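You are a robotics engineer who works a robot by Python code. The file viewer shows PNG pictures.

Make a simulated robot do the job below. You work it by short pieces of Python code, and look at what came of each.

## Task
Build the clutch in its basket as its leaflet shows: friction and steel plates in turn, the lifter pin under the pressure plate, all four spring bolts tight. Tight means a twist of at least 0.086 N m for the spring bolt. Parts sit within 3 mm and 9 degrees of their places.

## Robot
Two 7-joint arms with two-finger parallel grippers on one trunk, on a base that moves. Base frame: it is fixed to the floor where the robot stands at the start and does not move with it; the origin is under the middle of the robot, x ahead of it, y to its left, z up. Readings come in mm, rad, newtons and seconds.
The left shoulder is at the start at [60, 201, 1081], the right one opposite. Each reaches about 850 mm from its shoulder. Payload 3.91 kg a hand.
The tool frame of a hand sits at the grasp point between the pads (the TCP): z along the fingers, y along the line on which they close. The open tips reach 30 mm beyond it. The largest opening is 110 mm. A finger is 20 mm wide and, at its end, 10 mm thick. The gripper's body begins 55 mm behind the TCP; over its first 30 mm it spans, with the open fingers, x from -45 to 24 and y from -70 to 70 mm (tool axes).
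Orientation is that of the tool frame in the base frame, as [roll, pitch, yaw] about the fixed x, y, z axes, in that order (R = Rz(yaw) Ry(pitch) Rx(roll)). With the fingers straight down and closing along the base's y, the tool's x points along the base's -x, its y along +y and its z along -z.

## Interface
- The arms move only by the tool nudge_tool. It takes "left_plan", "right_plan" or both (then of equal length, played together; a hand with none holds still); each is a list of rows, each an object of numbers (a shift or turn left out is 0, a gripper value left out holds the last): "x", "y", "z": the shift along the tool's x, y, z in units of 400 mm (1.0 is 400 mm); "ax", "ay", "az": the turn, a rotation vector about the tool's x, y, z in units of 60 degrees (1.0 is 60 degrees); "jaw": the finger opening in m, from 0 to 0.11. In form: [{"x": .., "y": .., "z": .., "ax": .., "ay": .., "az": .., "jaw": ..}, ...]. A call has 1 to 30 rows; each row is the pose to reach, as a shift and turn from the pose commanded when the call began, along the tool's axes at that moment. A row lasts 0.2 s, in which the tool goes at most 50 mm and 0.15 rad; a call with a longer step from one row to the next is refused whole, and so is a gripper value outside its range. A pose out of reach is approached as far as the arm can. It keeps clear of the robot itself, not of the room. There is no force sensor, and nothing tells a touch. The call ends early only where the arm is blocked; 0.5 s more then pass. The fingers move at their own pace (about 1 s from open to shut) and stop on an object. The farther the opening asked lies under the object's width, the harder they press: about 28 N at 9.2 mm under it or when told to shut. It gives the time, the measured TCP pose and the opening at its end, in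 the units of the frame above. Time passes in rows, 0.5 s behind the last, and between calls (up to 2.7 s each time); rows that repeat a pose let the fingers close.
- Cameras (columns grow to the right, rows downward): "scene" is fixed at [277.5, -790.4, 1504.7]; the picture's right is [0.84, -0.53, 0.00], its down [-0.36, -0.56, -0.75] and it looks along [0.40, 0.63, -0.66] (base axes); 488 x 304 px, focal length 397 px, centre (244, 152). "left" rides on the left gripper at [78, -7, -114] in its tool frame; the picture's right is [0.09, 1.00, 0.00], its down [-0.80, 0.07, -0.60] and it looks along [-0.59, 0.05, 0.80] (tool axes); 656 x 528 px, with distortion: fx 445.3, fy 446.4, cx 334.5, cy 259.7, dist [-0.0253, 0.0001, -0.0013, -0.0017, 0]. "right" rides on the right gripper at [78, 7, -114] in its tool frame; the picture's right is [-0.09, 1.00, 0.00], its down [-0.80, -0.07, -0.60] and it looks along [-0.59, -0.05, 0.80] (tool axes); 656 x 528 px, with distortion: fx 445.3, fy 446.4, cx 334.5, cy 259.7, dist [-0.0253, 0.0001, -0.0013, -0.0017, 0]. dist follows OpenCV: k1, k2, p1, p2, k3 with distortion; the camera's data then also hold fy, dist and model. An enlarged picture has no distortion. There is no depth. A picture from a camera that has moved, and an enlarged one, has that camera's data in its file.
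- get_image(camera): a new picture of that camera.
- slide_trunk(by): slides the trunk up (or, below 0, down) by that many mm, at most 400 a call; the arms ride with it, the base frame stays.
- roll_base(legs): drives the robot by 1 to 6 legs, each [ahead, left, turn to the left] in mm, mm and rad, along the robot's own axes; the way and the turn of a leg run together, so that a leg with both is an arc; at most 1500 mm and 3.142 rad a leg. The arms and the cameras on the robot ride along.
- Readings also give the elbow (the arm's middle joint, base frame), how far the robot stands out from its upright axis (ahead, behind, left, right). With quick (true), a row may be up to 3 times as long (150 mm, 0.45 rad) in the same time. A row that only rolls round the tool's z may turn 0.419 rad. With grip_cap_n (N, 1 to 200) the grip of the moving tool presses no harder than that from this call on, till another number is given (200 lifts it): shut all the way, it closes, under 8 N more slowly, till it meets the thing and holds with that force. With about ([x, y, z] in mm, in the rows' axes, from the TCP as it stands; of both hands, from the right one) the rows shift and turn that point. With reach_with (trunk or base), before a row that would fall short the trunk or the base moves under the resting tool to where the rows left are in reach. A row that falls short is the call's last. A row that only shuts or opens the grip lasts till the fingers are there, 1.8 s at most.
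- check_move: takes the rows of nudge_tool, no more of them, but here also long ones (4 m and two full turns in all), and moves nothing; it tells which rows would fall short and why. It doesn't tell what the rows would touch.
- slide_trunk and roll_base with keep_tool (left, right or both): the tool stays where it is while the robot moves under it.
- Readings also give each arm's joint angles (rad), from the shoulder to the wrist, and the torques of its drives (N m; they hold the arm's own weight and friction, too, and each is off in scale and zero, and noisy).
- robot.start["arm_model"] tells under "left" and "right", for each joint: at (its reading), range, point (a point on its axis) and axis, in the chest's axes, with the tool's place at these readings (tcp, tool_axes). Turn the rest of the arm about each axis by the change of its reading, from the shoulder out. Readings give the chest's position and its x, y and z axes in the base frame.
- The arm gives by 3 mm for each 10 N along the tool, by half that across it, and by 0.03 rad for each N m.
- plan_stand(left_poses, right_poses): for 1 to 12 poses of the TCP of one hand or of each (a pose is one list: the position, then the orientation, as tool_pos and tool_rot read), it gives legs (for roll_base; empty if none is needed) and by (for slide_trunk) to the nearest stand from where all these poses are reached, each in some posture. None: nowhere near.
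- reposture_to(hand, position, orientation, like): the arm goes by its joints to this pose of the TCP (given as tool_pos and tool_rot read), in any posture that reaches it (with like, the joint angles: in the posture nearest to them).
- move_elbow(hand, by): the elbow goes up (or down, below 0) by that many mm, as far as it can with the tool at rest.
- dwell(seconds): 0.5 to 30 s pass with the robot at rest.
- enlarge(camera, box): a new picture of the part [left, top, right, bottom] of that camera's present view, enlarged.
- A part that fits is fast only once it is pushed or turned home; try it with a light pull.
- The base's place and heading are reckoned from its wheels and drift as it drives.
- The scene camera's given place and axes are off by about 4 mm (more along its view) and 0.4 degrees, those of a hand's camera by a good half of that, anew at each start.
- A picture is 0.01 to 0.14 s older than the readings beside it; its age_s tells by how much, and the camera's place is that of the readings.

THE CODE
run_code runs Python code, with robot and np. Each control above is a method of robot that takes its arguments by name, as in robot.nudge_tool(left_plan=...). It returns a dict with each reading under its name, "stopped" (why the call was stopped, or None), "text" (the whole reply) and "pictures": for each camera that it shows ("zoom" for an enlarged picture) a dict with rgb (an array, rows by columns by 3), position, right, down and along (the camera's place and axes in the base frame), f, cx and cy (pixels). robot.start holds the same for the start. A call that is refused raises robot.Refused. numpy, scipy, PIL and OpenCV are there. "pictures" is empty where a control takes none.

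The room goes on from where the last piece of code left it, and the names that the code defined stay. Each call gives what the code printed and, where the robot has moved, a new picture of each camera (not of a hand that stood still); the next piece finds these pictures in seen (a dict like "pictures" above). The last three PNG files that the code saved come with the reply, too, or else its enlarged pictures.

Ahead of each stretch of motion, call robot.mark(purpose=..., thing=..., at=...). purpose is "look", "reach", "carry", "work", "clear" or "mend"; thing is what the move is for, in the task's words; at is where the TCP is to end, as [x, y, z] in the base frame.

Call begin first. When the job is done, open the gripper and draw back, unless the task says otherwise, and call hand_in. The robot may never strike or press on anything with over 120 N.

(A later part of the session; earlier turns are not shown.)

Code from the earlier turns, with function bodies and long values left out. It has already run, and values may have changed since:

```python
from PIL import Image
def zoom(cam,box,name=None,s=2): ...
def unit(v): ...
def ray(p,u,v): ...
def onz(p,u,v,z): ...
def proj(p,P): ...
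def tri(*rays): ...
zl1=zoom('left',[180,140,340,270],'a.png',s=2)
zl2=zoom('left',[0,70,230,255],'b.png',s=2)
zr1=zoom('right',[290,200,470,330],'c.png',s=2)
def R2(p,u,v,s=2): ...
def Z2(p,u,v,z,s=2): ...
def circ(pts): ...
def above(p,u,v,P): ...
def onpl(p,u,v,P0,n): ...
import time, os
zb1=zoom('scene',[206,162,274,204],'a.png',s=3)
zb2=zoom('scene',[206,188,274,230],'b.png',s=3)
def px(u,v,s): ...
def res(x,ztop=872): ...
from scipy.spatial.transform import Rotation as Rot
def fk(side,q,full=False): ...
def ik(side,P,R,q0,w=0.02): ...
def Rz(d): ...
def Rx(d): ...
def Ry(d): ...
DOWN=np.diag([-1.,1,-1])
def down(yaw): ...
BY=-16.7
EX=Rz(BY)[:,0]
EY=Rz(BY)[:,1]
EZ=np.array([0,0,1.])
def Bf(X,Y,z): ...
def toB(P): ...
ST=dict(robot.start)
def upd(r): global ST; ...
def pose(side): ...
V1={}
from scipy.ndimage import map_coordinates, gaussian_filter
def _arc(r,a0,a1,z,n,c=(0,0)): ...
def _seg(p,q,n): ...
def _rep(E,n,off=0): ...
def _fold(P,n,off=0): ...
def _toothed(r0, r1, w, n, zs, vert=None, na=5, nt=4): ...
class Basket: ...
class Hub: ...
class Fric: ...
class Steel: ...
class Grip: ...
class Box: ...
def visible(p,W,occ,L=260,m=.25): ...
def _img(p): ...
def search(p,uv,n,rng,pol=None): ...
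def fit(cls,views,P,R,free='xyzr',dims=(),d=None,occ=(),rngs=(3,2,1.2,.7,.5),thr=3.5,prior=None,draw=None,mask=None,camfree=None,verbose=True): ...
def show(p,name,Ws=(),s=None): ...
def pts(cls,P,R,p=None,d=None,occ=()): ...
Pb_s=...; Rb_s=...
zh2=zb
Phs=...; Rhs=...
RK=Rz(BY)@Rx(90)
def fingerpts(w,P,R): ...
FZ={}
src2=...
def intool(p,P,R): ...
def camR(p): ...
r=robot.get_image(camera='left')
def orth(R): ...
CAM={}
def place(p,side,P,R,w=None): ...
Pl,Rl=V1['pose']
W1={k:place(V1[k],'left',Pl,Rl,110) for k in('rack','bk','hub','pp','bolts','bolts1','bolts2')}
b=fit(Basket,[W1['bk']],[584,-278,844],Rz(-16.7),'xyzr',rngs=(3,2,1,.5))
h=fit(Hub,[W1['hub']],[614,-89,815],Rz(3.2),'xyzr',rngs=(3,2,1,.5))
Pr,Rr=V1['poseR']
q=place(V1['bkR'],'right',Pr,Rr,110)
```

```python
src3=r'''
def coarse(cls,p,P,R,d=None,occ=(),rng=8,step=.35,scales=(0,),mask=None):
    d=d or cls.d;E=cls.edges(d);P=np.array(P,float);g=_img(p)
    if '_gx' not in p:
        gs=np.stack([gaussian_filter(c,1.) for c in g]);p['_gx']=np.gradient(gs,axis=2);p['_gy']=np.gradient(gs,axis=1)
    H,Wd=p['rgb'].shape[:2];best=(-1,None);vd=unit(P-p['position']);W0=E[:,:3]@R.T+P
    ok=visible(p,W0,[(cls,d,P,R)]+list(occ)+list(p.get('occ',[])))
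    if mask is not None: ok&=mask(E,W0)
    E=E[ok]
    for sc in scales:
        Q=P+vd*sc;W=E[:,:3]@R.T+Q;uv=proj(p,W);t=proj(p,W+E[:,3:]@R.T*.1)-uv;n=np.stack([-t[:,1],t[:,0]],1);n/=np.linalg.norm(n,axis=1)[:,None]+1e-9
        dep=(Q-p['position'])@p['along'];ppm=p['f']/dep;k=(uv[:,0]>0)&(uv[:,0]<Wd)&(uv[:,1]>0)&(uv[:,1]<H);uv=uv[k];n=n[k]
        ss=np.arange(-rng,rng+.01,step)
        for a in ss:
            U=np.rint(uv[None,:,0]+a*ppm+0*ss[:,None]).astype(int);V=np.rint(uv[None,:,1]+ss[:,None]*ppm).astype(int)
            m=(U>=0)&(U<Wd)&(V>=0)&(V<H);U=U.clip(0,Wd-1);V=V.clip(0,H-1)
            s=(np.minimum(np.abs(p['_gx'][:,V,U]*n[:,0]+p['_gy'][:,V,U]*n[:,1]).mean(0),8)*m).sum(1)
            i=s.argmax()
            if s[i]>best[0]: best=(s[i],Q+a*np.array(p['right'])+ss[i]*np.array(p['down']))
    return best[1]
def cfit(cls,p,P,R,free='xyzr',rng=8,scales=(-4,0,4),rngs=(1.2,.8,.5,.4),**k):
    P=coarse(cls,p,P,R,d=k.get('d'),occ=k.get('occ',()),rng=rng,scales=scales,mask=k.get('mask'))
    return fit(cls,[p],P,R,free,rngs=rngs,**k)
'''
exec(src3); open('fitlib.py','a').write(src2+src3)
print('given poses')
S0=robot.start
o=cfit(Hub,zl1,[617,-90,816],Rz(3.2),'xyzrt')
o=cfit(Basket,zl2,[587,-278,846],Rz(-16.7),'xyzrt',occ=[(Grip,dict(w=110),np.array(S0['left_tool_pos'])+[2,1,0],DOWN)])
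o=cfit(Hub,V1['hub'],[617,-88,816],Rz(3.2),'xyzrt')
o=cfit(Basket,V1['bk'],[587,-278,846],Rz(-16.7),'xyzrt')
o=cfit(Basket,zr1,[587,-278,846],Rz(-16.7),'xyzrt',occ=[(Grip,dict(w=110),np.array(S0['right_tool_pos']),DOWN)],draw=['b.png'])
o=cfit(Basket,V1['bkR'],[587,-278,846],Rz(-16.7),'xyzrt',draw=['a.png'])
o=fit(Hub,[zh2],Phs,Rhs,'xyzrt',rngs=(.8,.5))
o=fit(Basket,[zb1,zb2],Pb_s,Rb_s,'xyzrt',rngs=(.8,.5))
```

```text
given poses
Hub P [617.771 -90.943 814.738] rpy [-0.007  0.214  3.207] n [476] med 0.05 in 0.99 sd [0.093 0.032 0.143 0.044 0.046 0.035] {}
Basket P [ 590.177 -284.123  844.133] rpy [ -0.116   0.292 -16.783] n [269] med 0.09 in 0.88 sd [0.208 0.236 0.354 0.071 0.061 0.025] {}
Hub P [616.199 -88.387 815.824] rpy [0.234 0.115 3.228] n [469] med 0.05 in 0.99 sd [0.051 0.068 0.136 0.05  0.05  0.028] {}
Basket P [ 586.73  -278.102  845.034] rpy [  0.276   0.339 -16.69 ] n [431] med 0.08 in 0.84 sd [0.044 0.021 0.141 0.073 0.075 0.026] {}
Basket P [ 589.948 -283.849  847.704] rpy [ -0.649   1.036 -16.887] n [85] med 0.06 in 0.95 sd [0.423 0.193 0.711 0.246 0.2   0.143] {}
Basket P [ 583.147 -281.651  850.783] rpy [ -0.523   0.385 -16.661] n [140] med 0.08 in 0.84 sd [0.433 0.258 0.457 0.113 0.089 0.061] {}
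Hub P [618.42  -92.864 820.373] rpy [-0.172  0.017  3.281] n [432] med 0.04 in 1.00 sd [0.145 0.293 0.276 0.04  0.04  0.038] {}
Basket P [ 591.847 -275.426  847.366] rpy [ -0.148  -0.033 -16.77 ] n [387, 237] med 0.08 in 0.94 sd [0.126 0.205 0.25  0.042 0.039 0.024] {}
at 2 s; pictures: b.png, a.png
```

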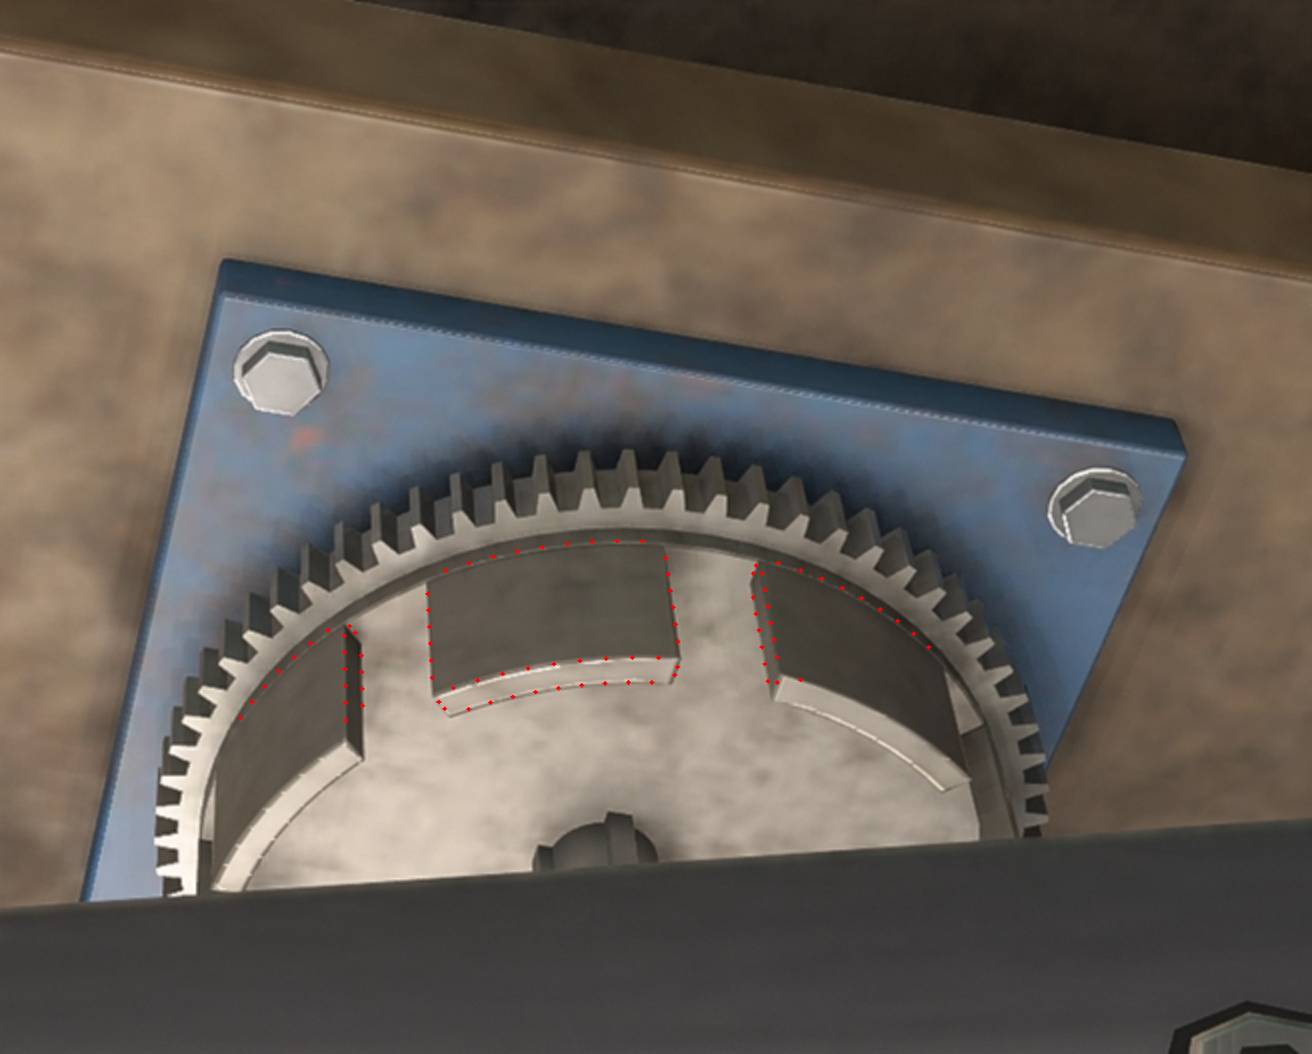

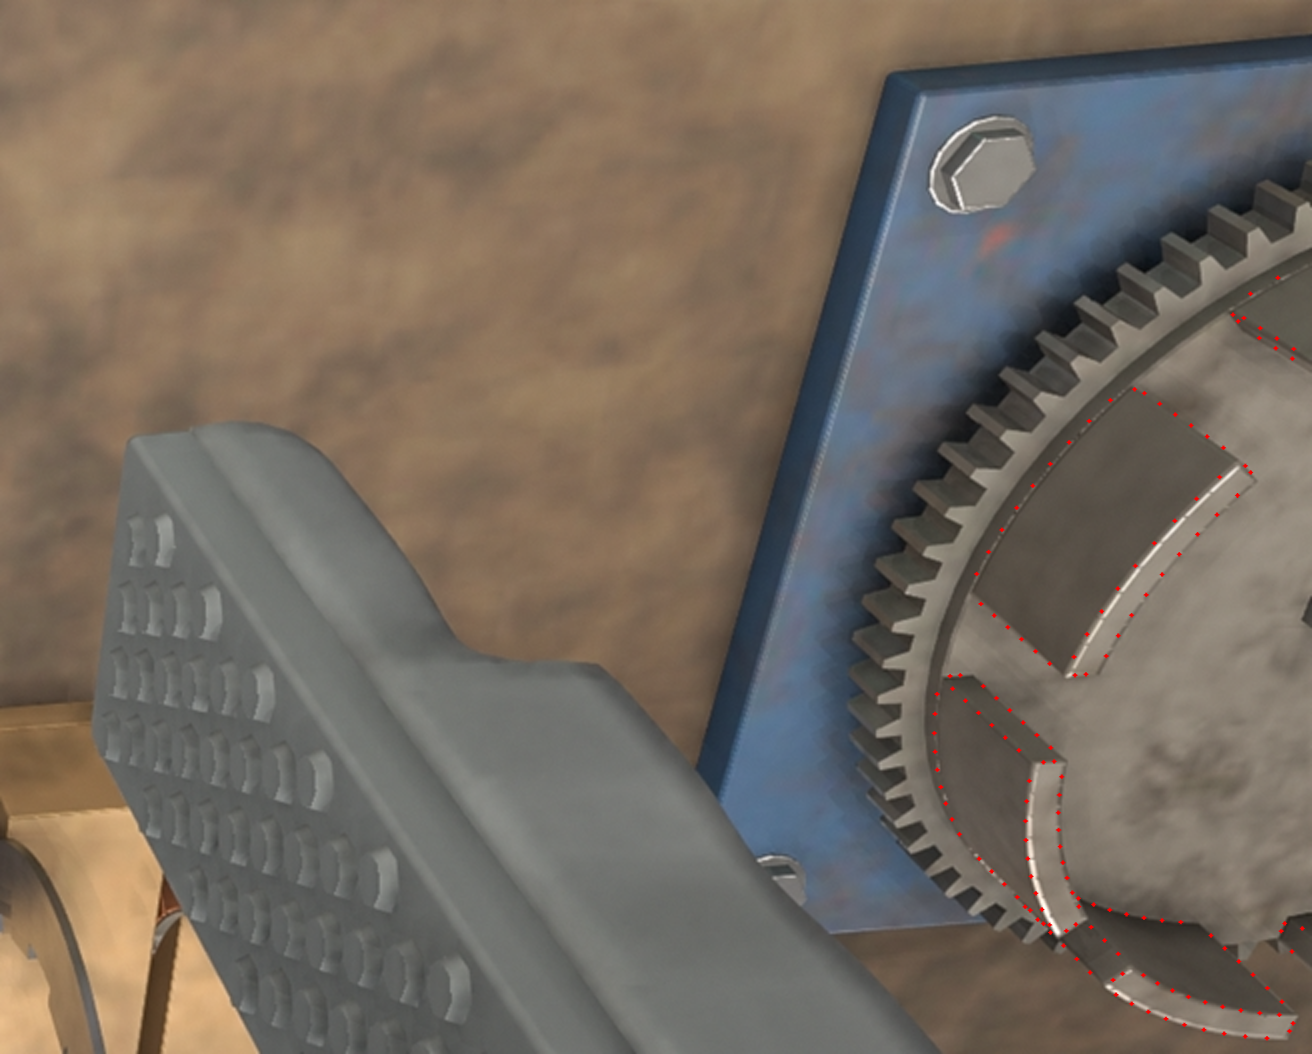

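```python
def calib(side,app):
    Rs=[Rot.from_euler('xyz',S0[side+'_tool_rot']).as_matrix().T@camR(S0['pictures'][side]),V1['pose' if side=='left' else 'poseR'][1].T@camR(V1['full' if side=='left' else 'fullR'])]
    Rc=Rot.from_rotvec(-np.array(app),degrees=True).as_matrix()@orth(Rs[0]+Rs[1])
    CAM[side]=(np.array({'left':[78.5,-9,-114.5],'right':[76.5,9,-111]}[side]),Rc)
    vs=[place(p,side,np.zeros(3),np.eye(3)) for p in FZ[side]]
    o=fit(Pads,vs,[0,0,0],np.eye(3),'xyz',d=dict(w=110.,hw=9.6,e=0.,zt=30.),rngs=(1,.8,.5,.3),thr=2)
    CAM[side]=(CAM[side][0]-o[0],Rc);print(side,CAM[side][0])
calib('left',(-.05,.15,.1));calib('right',(.3,.3,0))
W1={k:place(V1[k],'left',Pl,Rl,110) for k in('rack','bk','hub','pp','bolts','bolts1','bolts2')}
b=cfit(Basket,W1['bk'],[586,-278,845],Rz(-16.7),'xyzrt')
h=cfit(Hub,W1['hub'],[616,-88,815],Rz(3.2),'xyzrt')
o=cfit(Basket,place(V1['bkR'],'right',Pr,Rr,110),[586,-278,846],Rz(-16.7),'xyzr')
A1=Z2(W1['rack'],227,120,848.6);A1[2]=816;print(A1)
rackL=(Box,dict(lo=[0,0,0],hi=[100,140,32.4]),A1,Rz(BY))
PL={};oc=[rackL]
for i in (4,3,2,1,0):
    cls=[Fric,Steel,Fric,Fric,Steel][i]
    PL[i]=cfit(cls,W1['rack'],A1+EX*50+EY*(15+28*i)+EZ*(63 if cls is Fric else 61),RK@Rz(22.5 if cls is Fric else 0),'xyzrt',rng=3,scales=(-2,0,2),occ=oc)
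    oc=oc+[(cls,cls.d,PL[i][0],PL[i][1])]; print(i,(PL[i][0]-A1)@Rz(BY))
show(W1['rack'],'a.png',[pts(o_[0],o_[2],o_[3],W1['rack'],occ=oc) for o_ in oc[1:]])
```

```text
Pads P [-0.941 -0.199 -0.235] rpy [0. 0. 0.] n [52, 47] med 0.05 in 0.98 sd [0.052 0.028 0.099] {}
left [  79.441   -8.801 -114.265]
Pads P [-0.245 -0.064 -0.146] rpy [0. 0. 0.] n [52, 52] med 0.02 in 1.00 sd [0.031 0.022 0.087] {}
right [  76.745    9.064 -110.854]
Basket P [ 584.526 -278.65   846.139] rpy [  0.281   0.18  -16.59 ] n [431] med 0.08 in 0.84 sd [0.044 0.021 0.14  0.072 0.074 0.026] {}
Hub P [613.744 -88.903 816.865] rpy [ 0.18  -0.017  3.326] n [469] med 0.05 in 0.99 sd [0.052 0.068 0.137 0.05  0.05  0.028] {}
Basket P [ 587.538 -277.047  849.244] rpy [  0.      0.    -16.723] n [140] med 0.09 in 0.85 sd [0.318 0.182 0.354 0.058] {}
[ 534.5   -512.779  816.   ]
Steel P [ 619.225 -406.405  875.492] rpy [ 90.167   0.255 -16.716] n [237] med 0.07 in 0.94 sd [0.119 0.104 0.294 0.039 0.029 0.14 ] {}
4 [ 50.583 126.234  59.492]
Fric P [ 611.904 -434.156  877.111] rpy [ 90.092 -22.553 -16.708] n [135] med 0.10 in 0.77 sd [0.151 0.179 0.506 0.066 0.057 0.077] {}
3 [51.546 97.55  61.111]
Fric P [ 605.272 -464.907  868.847] rpy [ 90.608 -21.452 -17.097] n [113] med 0.14 in 0.71 sd [0.349 0.826 1.838 0.219 0.127 0.213] {}
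2 [54.03  66.19  52.847]
Steel P [ 594.921 -487.737  875.066] rpy [ 90.235   0.195 -16.669] n [142] med 0.06 in 0.95 sd [0.142 0.424 0.78  0.068 0.078 0.138] {}
1 [50.676 41.349 59.066]
Fric P [ 587.449 -515.733  877.097] rpy [ 90.189 -22.598 -16.698] n [188] med 0.10 in 0.84 sd [0.082 0.184 0.279 0.063 0.046 0.066] {}
0 [51.564 12.386 61.097]
at 2 s; pictures: a.png
```

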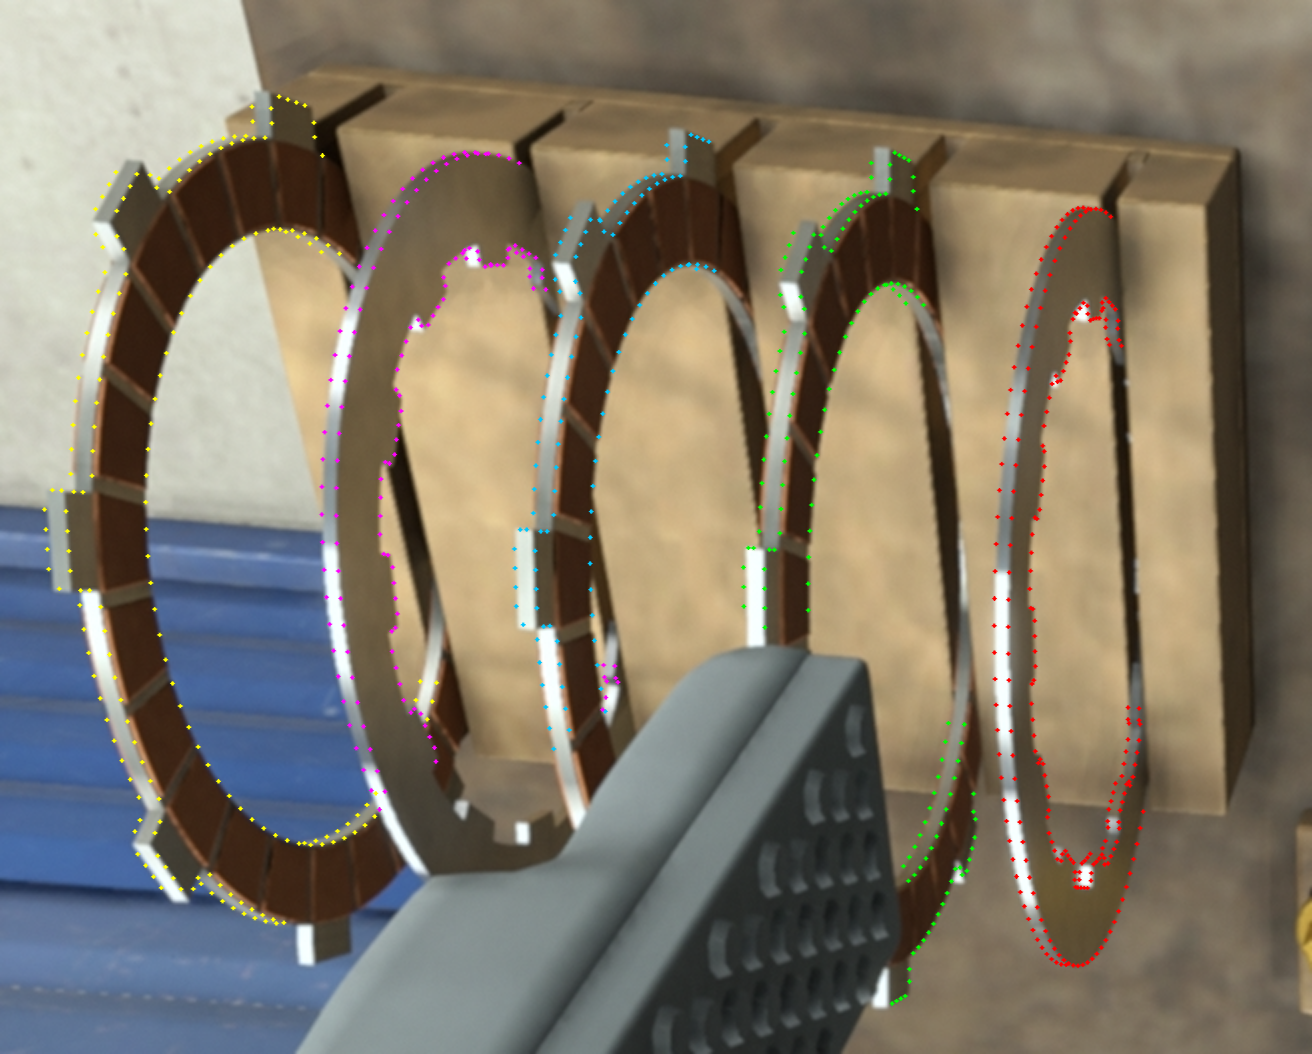

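```python
src4=r'''
def path(side,wps,smooth=1):
    """wps: list of dict(P,R,jaw,v(mm/row),w(rad/row),hold(rows)); returns poses per row"""
    P,R=CMD[side];jaw=JAW[side];T=[0];X=[np.r_[P,0,0,0]];J=[];R0=R;rv=np.zeros(3)
    for wp in wps:
        P2=np.array(wp.get('P',P),float);R2_=wp.get('R',R)
        rv2=np.array(wp['rv']) if 'rv' in wp else Rot.from_matrix(R2_@R0.T).as_rotvec()
        n=max(np.linalg.norm(P2-P)/wp.get('v',44),np.linalg.norm(rv2-rv)/wp.get('w',.135),wp.get('n',0),1e-3)
        jaw=wp.get('jaw',jaw);J.append((T[-1],jaw));T.append(T[-1]+n);X.append(np.r_[P2,rv2]);P,R,rv=P2,R2_,rv2
    N=int(np.ceil(T[-1]-1e-6));return np.array(T),np.array(X),J,N,R0
def sample(pa,N,smooth):
    T,X,J,_,R0=pa;n=N-(1 if smooth else 0);out=[]
    for i in range(1,N+1):
        ts=np.array([i-1+k/8 for k in range(9)]) if smooth else np.array([float(i)])
        ts=np.clip(ts/n,0,1)*T[-1];x=np.array([np.interp(ts,T,X[:,k]).mean() for k in range(6)])
        t=ts.mean();jaw=[j for t0,j in J if t0<t or t0==0][-1]
        out.append((x[:3],Rot.from_rotvec(x[3:]).as_matrix()@R0,jaw))
    out[-1]=(out[-1][0],out[-1][1],J[-1][1])
    return out
def torows(side,ps):
    P0,R0=CMD[side];rows=[];last=JAW[side]
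    for P,R,jaw in ps:
        s=R0.T@(P-P0)/400;a=Rot.from_matrix(R0.T@R).as_rotvec()/(np.pi/3)
        row=dict(x=float(s[0]),y=float(s[1]),z=float(s[2]),ax=float(a[0]),ay=float(a[1]),az=float(a[2]))
        if jaw!=last: row['jaw']=jaw/1000.;last=jaw
        rows.append(row)
    return rows
def go(left=None,right=None,check=False,smooth=True,**kw):
    pas={s:path(s,w) for s,w in(('left',left),('right',right)) if w}
    N=max(p[3] for p in pas.values())+(1 if smooth else 0)
    ps={s:sample(p,N,smooth) for s,p in pas.items()}
    plans={s+'_plan':torows(s,q) for s,q in ps.items()}
    if check:
        r=robot.check_move(**plans);print(N,r['text']);return r
    r=upd(getattr(robot,'nudge_tool')(**plans,**kw))
    for s,q in ps.items():
        CMD[s]=(q[-1][0],q[-1][1]);JAW[s]=q[-1][2];P,R=pose(s)
        print(s,'rows',N,'t',r['time_s'],'cmd',CMD[s][0],'read-cmd',P-CMD[s][0],Rot.from_matrix(R@CMD[s][1].T).as_rotvec(degrees=True),'grip',r[s+'_grip_width'],'q',r[s+'_joint angles'],'tq',r[s+'_joint torques'])
    return r
'''
exec(src4); open('fitlib.py','a').write(src4)
CMD={'left':(Pl.copy(),down(-16.75)),'right':(Pr.copy(),down(-16.75))};JAW={'left':110,'right':110}
BY=-16.72;EX=Rz(BY)[:,0];EY=Rz(BY)[:,1];RK=Rz(BY)@Rx(90)
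HOR=Rz(BY)@Rx(90)@DOWN;print(HOR)
PB=np.array([585.5,-278.2,846.5]);RB=Rz(BY)
hubP=np.array([614,-89,816.5])
wl=[dict(P=hubP+[0,0,120],R=down(3.25),jaw=98),dict(P=hubP+[0,0,75],v=30)]
preF=PL[0][0]+EZ*49.7-EY*(28+35)
wr=[dict(P=preF,R=HOR,jaw=28)]
go(left=wl,right=wr,check=True)
```

```text
[[-0.958  0.     0.288]
 [ 0.288  0.     0.958]
 [ 0.     1.    -0.   ]]
13 every row is in reach
at 2 s; pictures: scene
```

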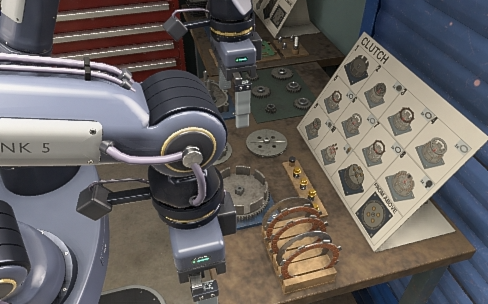

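```python
robot.mark(purpose='reach',thing='clutch hub (left hand) and first friction plate (right hand)',at=(hubP+[0,0,75]).tolist())
r=go(left=wl,right=wr)
print(r['trunk travel left (down, up)'],r['right_elbow'],r['left_elbow'])
```

```text
left rows 13 t 5.8 cmd [614.  -89.  891.5] read-cmd [-1.8  3.3  1.2] [ 0.132  0.294 -0.008] grip 97.9 q [-0.23, 0.637, -0.269, 1.92, -0.328, 0.635, 0.628] tq [-3.23, -9.0, 1.57, -3.03, 0.01, 0.04, -0.09]
right rows 13 t 5.8 cmd [ 569.324 -576.07   926.797] read-cmd [-0.324  1.97  -0.597] [ 0.225 -0.007  0.127] grip 27.9 q [0.536, 1.169, -0.131, 1.016, 1.023, 1.861, -0.834] tq [-6.01, -19.94, 2.07, -3.78, 0.8, 0.77, 0.04]
[-525.0, 65.0] [337.6, -627.4, 1148.9] [456.5, 15.7, 1350.1]
at 6 s; pictures: scene, right, left
```

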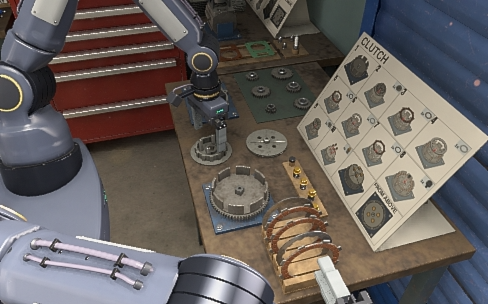

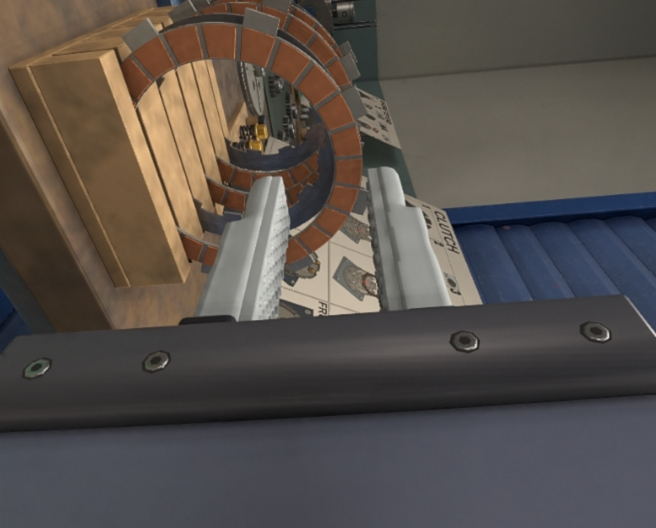

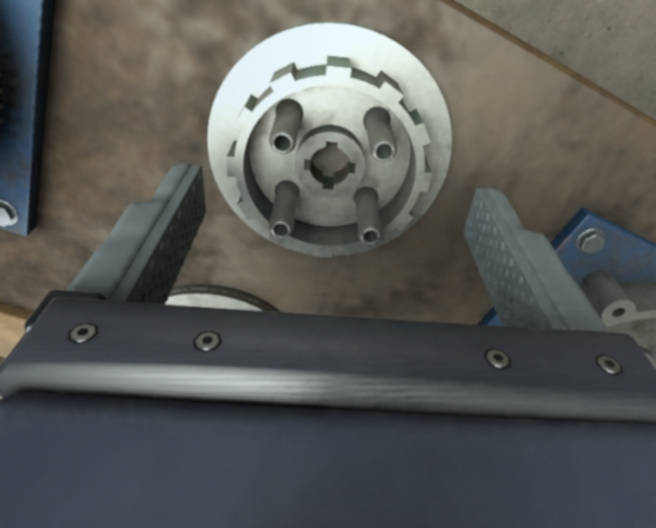

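```python
def look(side,box,w=None):
    p=zoom(side,box); return place(p,side,*CMD[side],w if w is not None else ST[side+'_grip_width'])
p=look('left',[175,10,495,268])
hh=cfit(Hub,p,hubP,Rz(3.25),'xyzrt',draw=['a.png'])
hh=fit(Hub,[p],hh[0],hh[1],'xyrt',dims=['rf','ri','rr','rt','tw','h','R','hp','rh','rb','hb','rs','rk','kw','hw'],rngs=(.5,.3))
FZ['left2']=[zoom('left',[70,150,270,310]),zoom('left',[420,150,620,310])]
FZ['right2']=[zoom('right',[230,150,430,310])]
for side,w in(('left',98),('right',28)):
    vs=[place(q,side,np.zeros(3),np.eye(3)) for q in FZ[side+'2']]
    o=fit(Pads,vs,[0,0,0],np.eye(3),'xz' if side=='left' else 'y',d=dict(w=w,hw=9.6,e=0.,zt=30.),dims=['e'],rngs=(.8,.5,.3),thr=2)
show(vs[0],'b.png',[pts(Pads,o[0],o[1],d=o[2])])
pF=look('right',[100,0,440,275])
ff=cfit(Fric,pF,PL[0][0],PL[0][1],'xyzrt',occ=[rackL],draw=['c.png'])
```

```text
Hub P [616.104 -92.447 816.981] rpy [-0.174 -0.296  3.37 ] n [468] med 0.05 in 0.98 sd [0.029 0.017 0.053 0.047 0.05  0.032] {}
Hub P [616.101 -92.448 816.981] rpy [-0.149 -0.193  3.367] n [467] med 0.03 in 0.99 sd [0.03  0.016 0.04  0.072 0.031] {'rf': np.float64(53.69), 'ri': np.float64(35.52), 'rr': np.float64(39.12), 'rt': np.float64(42.11), 'tw': np.float64(8.85), 'h': np.float64(19.92), 'R': np.float64(26.08), 'hp': np.float64(36.01), 'rh': np.float64(2.92), 'rb': np.float64(15.07), 'hb': np.float64(11.91), 'rs': np.float64(8.81), 'rk': np.float64(10.92), 'kw': np.float64(4.81), 'hw': np.float64(3.17)}
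Pads P [-0.149  0.     0.277] rpy [0. 0. 0.] n [52, 52] med 0.04 in 0.98 sd [0.188 0.357] {'e': np.float64(0.15)}
Pads P [ 0.    -0.157  0.   ] rpy [0. 0. 0.] n [77] med 0.06 in 0.94 sd [0.032] {'e': np.float64(0.42)}
Fric P [ 584.552 -516.361  885.746] rpy [ 90.128 -22.396 -16.026] n [126] med 0.13 in 0.76 sd [0.084 0.146 0.047 0.176 0.17  0.099] {}
at 6 s; pictures: a.png, b.png, c.png
```

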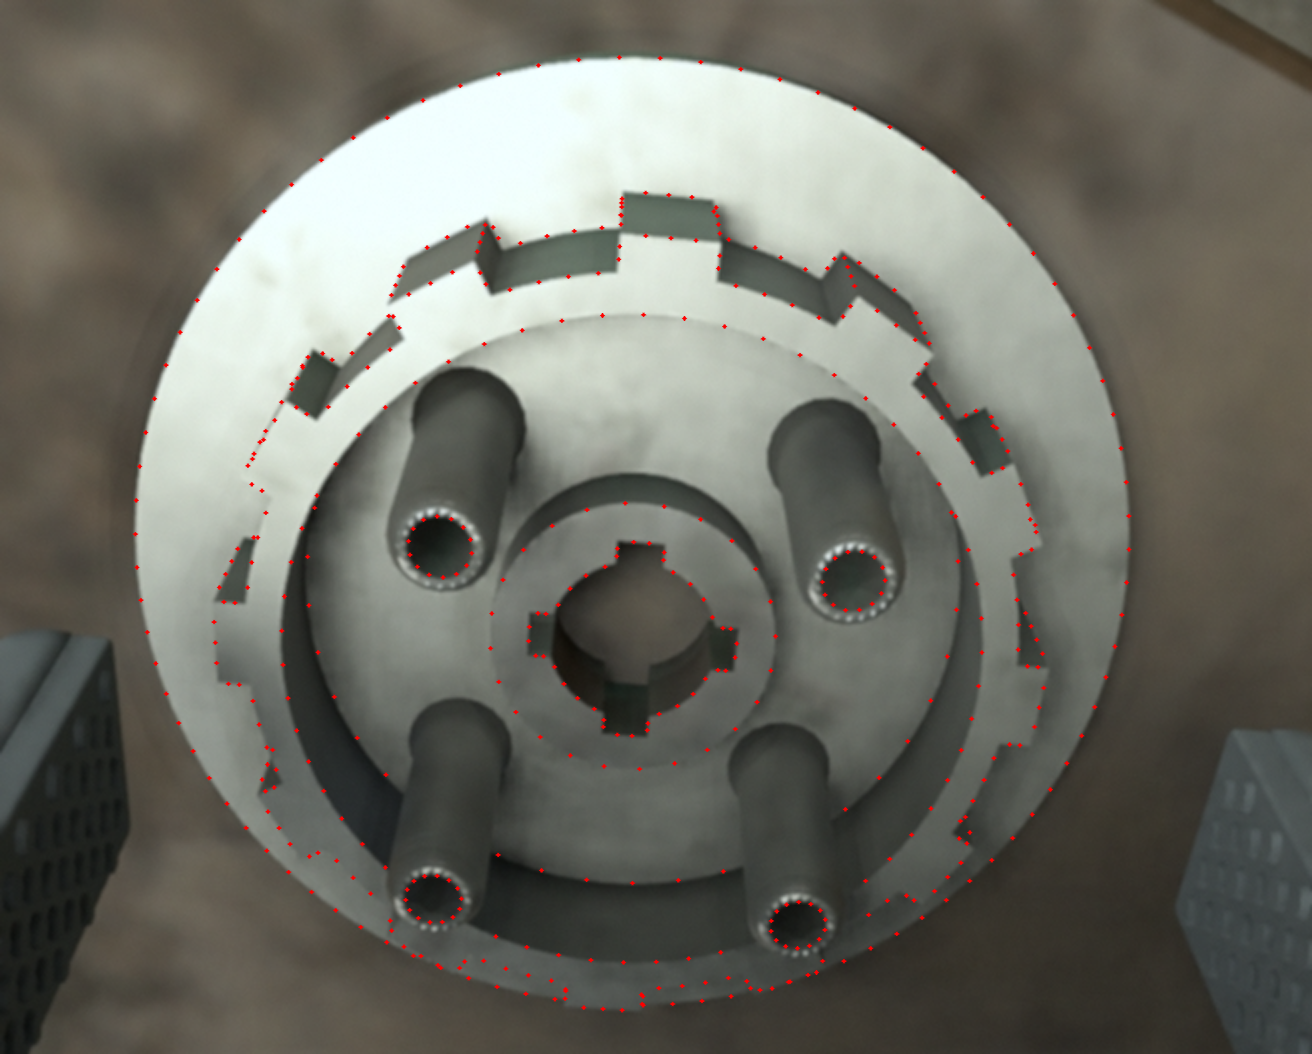

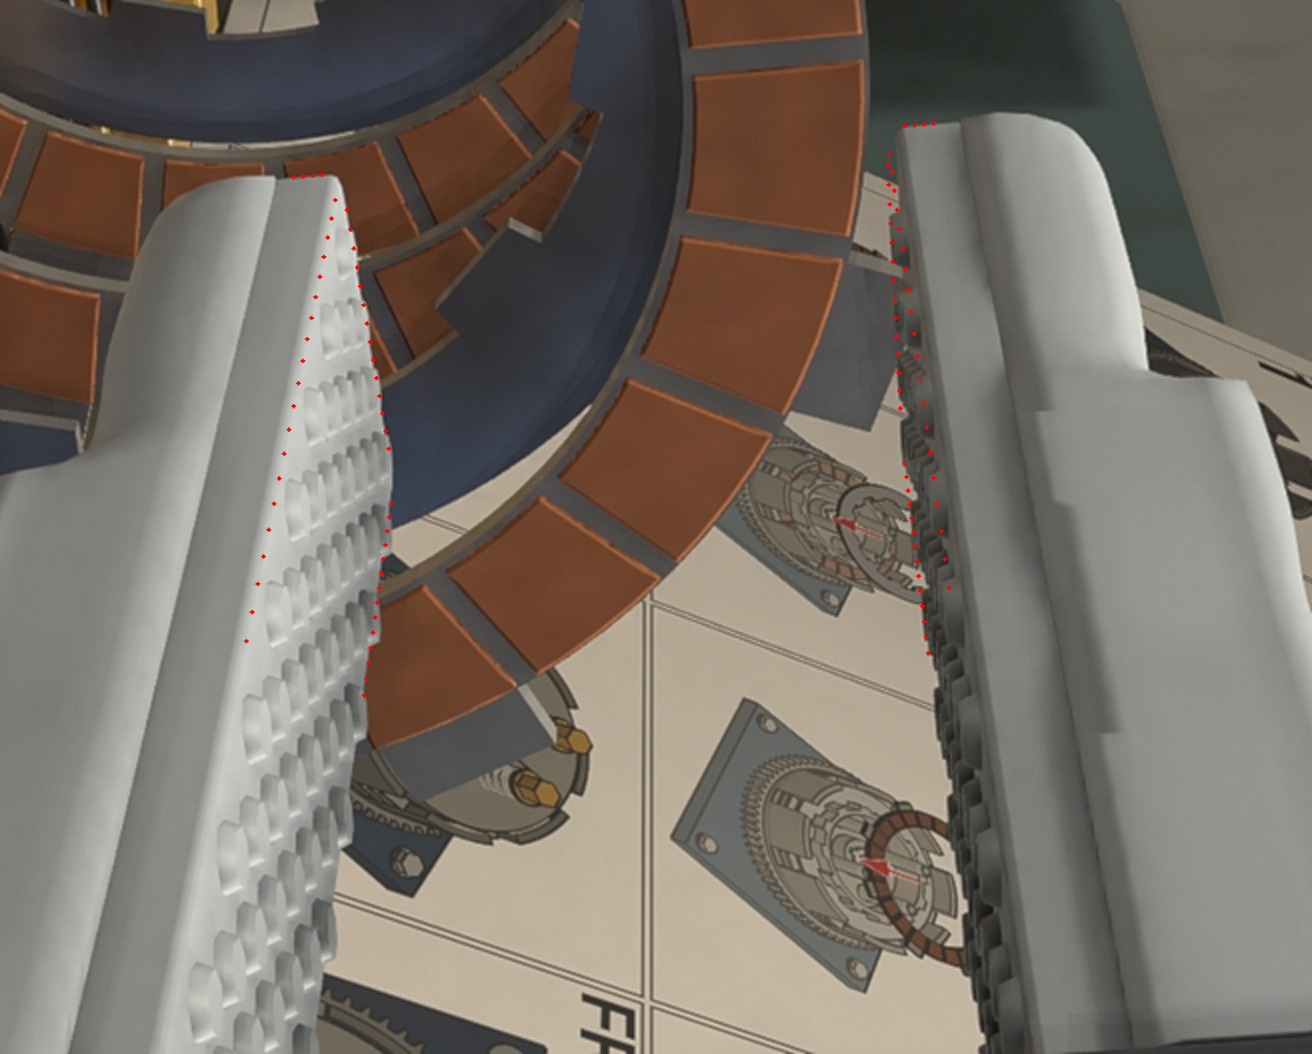

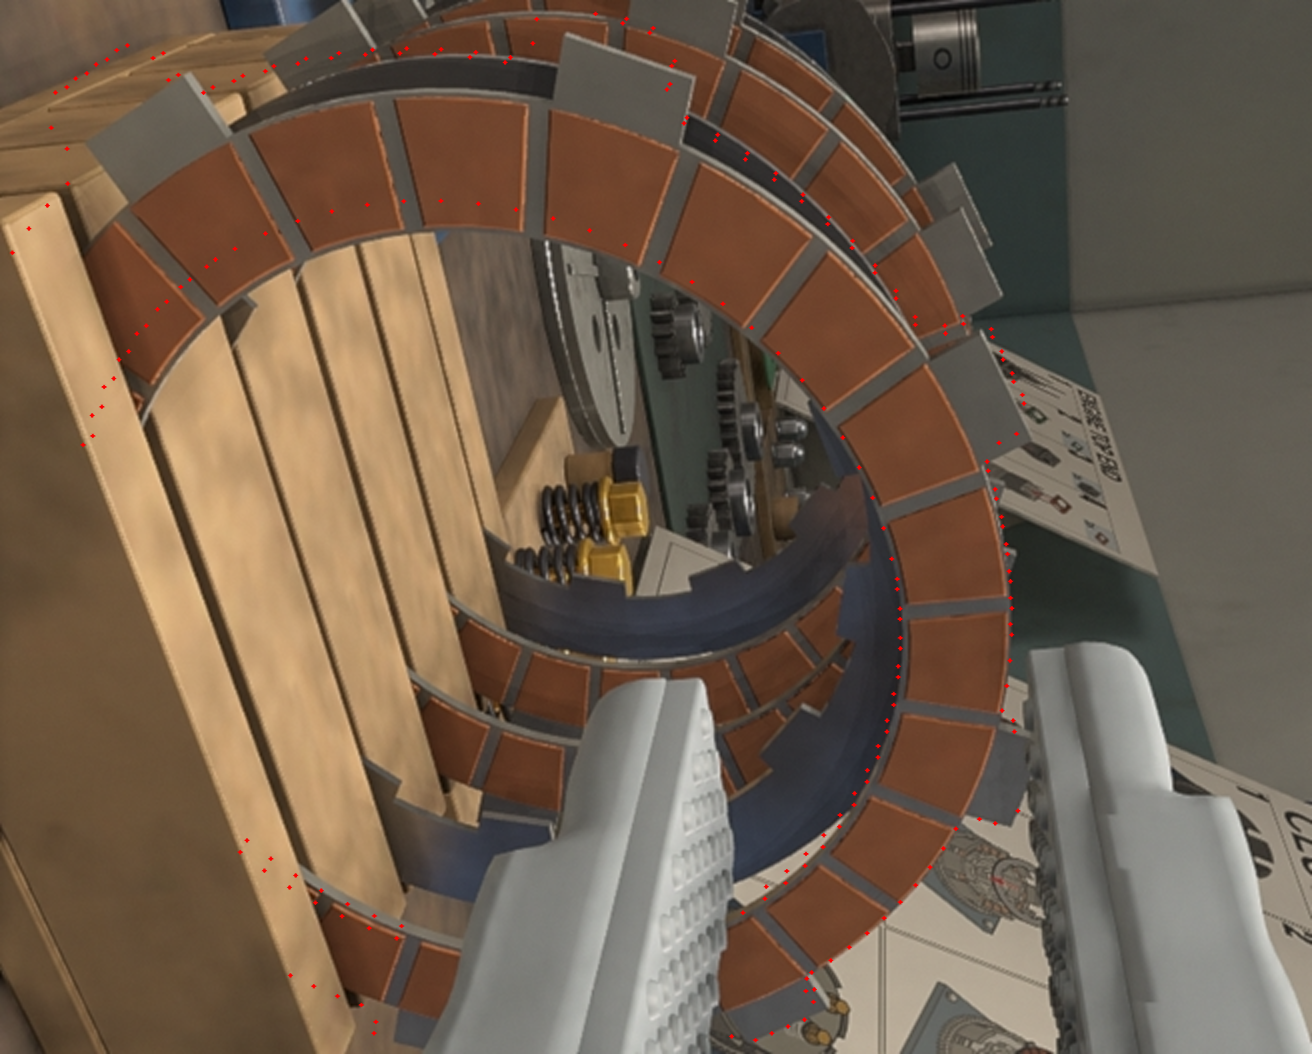

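```python
for side in('left','right'):
    vs=[place(p,side,np.zeros(3),np.eye(3)) for p in FZ[side]]
    o=fit(Pads,vs,[0,0,0],np.eye(3),'xyz',d=dict(w=110.,hw=9.65,e=0.45,zt=30.),rngs=(1,.8,.5,.3),thr=2)
    CAM[side]=(CAM[side][0]-o[0],CAM[side][1]);print(side,CAM[side][0])
pF=place(pF,'right',*CMD['right'],28)
# manual start for the plate: tab corners
n=-EY
def onplane(p,u,v,P0,n,s=2):
    o,d=R2(p,u,v,s); return o+d*((P0-o)@n)/(d@n)
for dy in(-2,-4,-6,0):
    Q=np.array([onplane(pF,u,v,PL[0][0]+EY*dy,n) for u,v in [(87,147),(185,78),(564,35),(692,78),(982,333),(1023,447),(1010,825)]])
    L_=(Q-PL[0][0])@RK; print(dy,circ(L_),np.degrees(np.arctan2(*(L_[:,:2]-circ(L_)[0]).T[::-1])))
c=circ((np.array([onplane(pF,u,v,PL[0][0]-EY*4,n) for u,v in [(87,147),(185,78),(564,35),(692,78),(982,333),(1023,447),(1010,825)]])-PL[0][0])@RK)[0]
for u,v in [(395,97),(528,106),(408,226),(522,231),(549,112),(677,152),(545,233),(643,265),(252,136),(378,102),(302,258),(391,228)]:
    L_=((onplane(pF,u,v,PL[0][0]-EY*4.5,n)-PL[0][0])@RK)[:2]-c; print(np.hypot(*L_).round(2),np.degrees(np.arctan2(L_[1],L_[0])).round(2))
```

```text
Pads P [-0.684  0.05   1.21 ] rpy [0. 0. 0.] n [52, 43] med 0.06 in 0.95 sd [0.048 0.028 0.097] {}
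left [  80.125   -8.851 -115.475]
Pads P [-0.604 -0.076  1.156] rpy [0. 0. 0.] n [52, 52] med 0.02 in 1.00 sd [0.03  0.022 0.087] {}
right [  77.348    9.141 -112.01 ]
-2 (array([-0.967, 10.064]), np.float64(59.7247333558052), np.float64(0.8266679404699318)) [-151.379 -162.864  163.192  151.979  118.05   106.347   61.81 ]
-4 (array([-1.85 , 10.628]), np.float64(59.03431517200397), np.float64(0.8171116553932407)) [-151.379 -162.864  163.192  151.979  118.05   106.347   61.81 ]
-6 (array([-2.733, 11.192]), np.float64(58.34389698820278), np.float64(0.8075553703176013)) [-151.379 -162.864  163.192  151.979  118.05   106.347   61.81 ]
0 (array([-0.084,  9.501]), np.float64(60.41515153960645), np.float64(0.836224225546367)) [-151.379 -162.864  163.192  151.979  118.05   106.347   61.81 ]
53.27 178.85
53.05 166.03
42.57 -179.18
42.36 166.45
52.88 163.99
53.1 151.24
42.55 163.57
42.55 150.91
52.87 -166.07
53.01 -179.39
42.25 -164.43
42.6 -176.98
at 6 s; pictures: none, as the robot has not moved
```

```python
src5=r'''
class Fric:
    # z=0 is the underside of the linings, core in the middle; x axis through a tab
    d=dict(ro=55.7,ri=43.7,rt=61.2,tw=12.,t=3.,tl=.45,pi=44.1,po=55.3,g=1.1)
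    @staticmethod
    def edges(d):
        z0,z1=d['tl'],d['t']-d['tl'];g=np.radians(d['g']);A=np.radians(7.5);L=[]
        for a in(-A+g,A-g):
            c,s=np.cos(a),np.sin(a);L.append(_seg((d['pi']*c,d['pi']*s,d['t']),(d['po']*c,d['po']*s,d['t']),3))
        L+=[_arc(d['po'],-A+g,A-g,d['t'],3),_arc(d['pi'],-A+g,A-g,d['t'],3)]
        return np.vstack([_toothed(d['ro'],d['rt'],d['tw'],8,[z0,z1],None,6,5),_arc(d['ri'],0,2*np.pi,z0,60),_rep(np.vstack(L),24)])
    @staticmethod
    def inside(d,P,m):
        m=min(m,.1);r,x,y,z=_fold(P,8);return (r>d['ri']+m)&((r<d['ro']-m)|((x<d['rt']-m)&(y<d['tw']/2-m)))&(z>d['tl']+m)&(z<d['t']-d['tl']-m)
'''
exec(src5); open('fitlib.py','a').write(src5)
P0=PL[0][0]+EY*6+EZ*8+EX*1.5
show(pF,'a.png',[pts(Fric,P0,RK@Rz(22.5),pF)])
ff=cfit(Fric,pF,P0,RK@Rz(22.5),'xyzrt',rng=3,scales=(-4,-2,0,2,4),mask=lambda E,W:W[:,2]>862,draw=['b.png'])
```

```text
Fric P [ 589.777 -511.761  885.823] rpy [ 89.441 -22.514 -16.717] n [258] med 0.08 in 0.93 sd [0.065 0.121 0.03  0.2   0.104 0.039] {}
at 6 s; pictures: a.png, b.png
```

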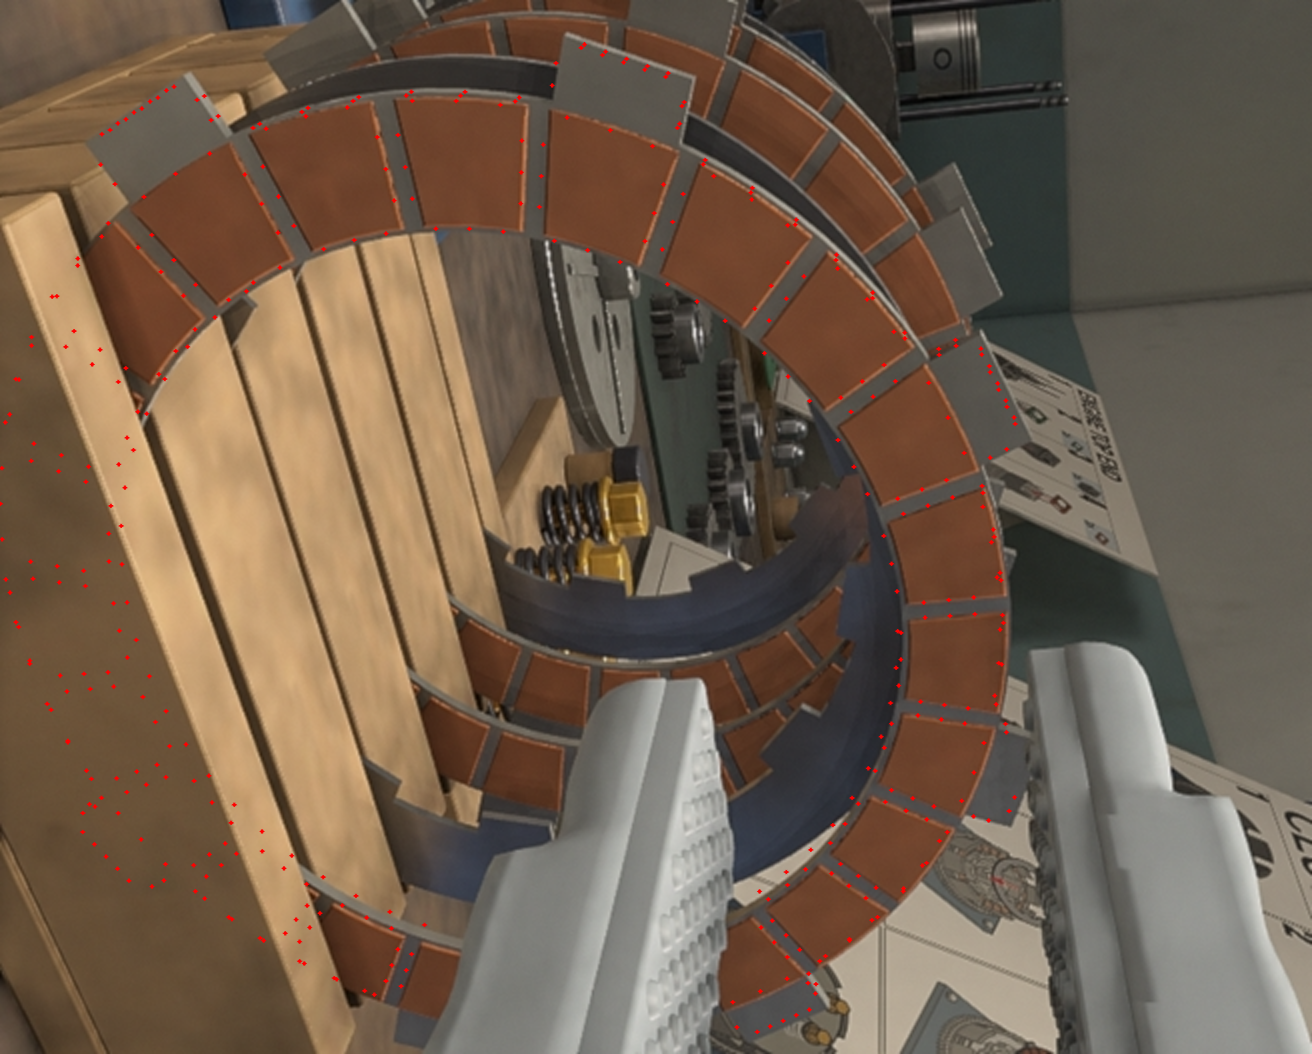

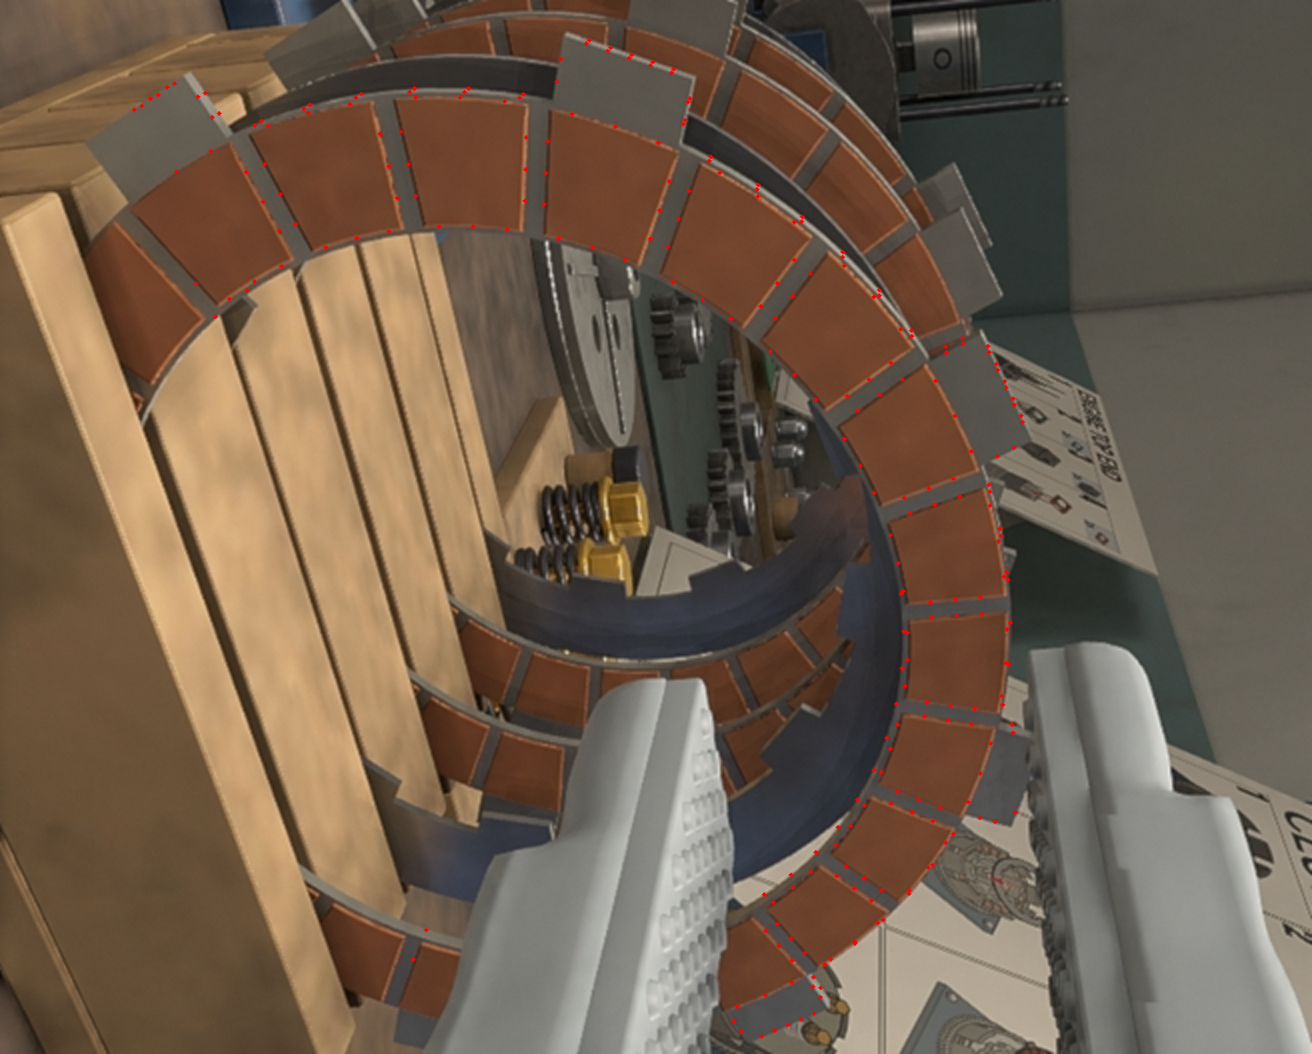

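```python
def anchor(side,meas,true):
    Rr_=true[1]@meas[1].T;P,R=CMD[side]
    CMD[side]=(true[0]+Rr_@(P-meas[0]),orth(Rr_@R));print('anchor',side,CMD[side][0]-P,Rot.from_matrix(Rr_).as_rotvec(degrees=True))
p=place(p,'left',*CMD['left'],98) if False else look('left',[175,10,495,268])
hh=cfit(Hub,p,hh[0],hh[1],'xyzrt',rng=3)
hubP=np.array([614.2,-89.2,817.]);hubR=Rz(3.3)
anchor('left',hh,(hubP,hubR))
robot.mark(purpose='reach',thing='clutch hub',at=(hubP+[0,0,40]).tolist())
r=go(left=[dict(P=hubP+[0,0,60],R=down(3.3),v=14),dict(P=hubP+[0,0,40],v=10),dict(n=1),dict(n=4,jaw=72)])
```

```text
Hub P [615.421 -92.538 818.193] rpy [-0.176 -0.291  3.372] n [471] med 0.05 in 0.98 sd [0.028 0.017 0.053 0.047 0.05  0.031] {}
anchor left [-0.832  3.136 -1.177] [ 0.158  0.301 -0.072]
left rows 9 t 8.4 cmd [614.2 -89.2 857. ] read-cmd [-0.3 -0.2  2.7] [ 0.091  0.005 -0.057] grip 83.6 q [-0.213, 0.726, -0.276, 1.916, -0.333, 0.541, 0.639] tq [-3.09, -9.16, 1.76, -3.18, 0.14, 0.15, -0.14]
at 8 s; pictures: scene, left, 057_zoom.png
```

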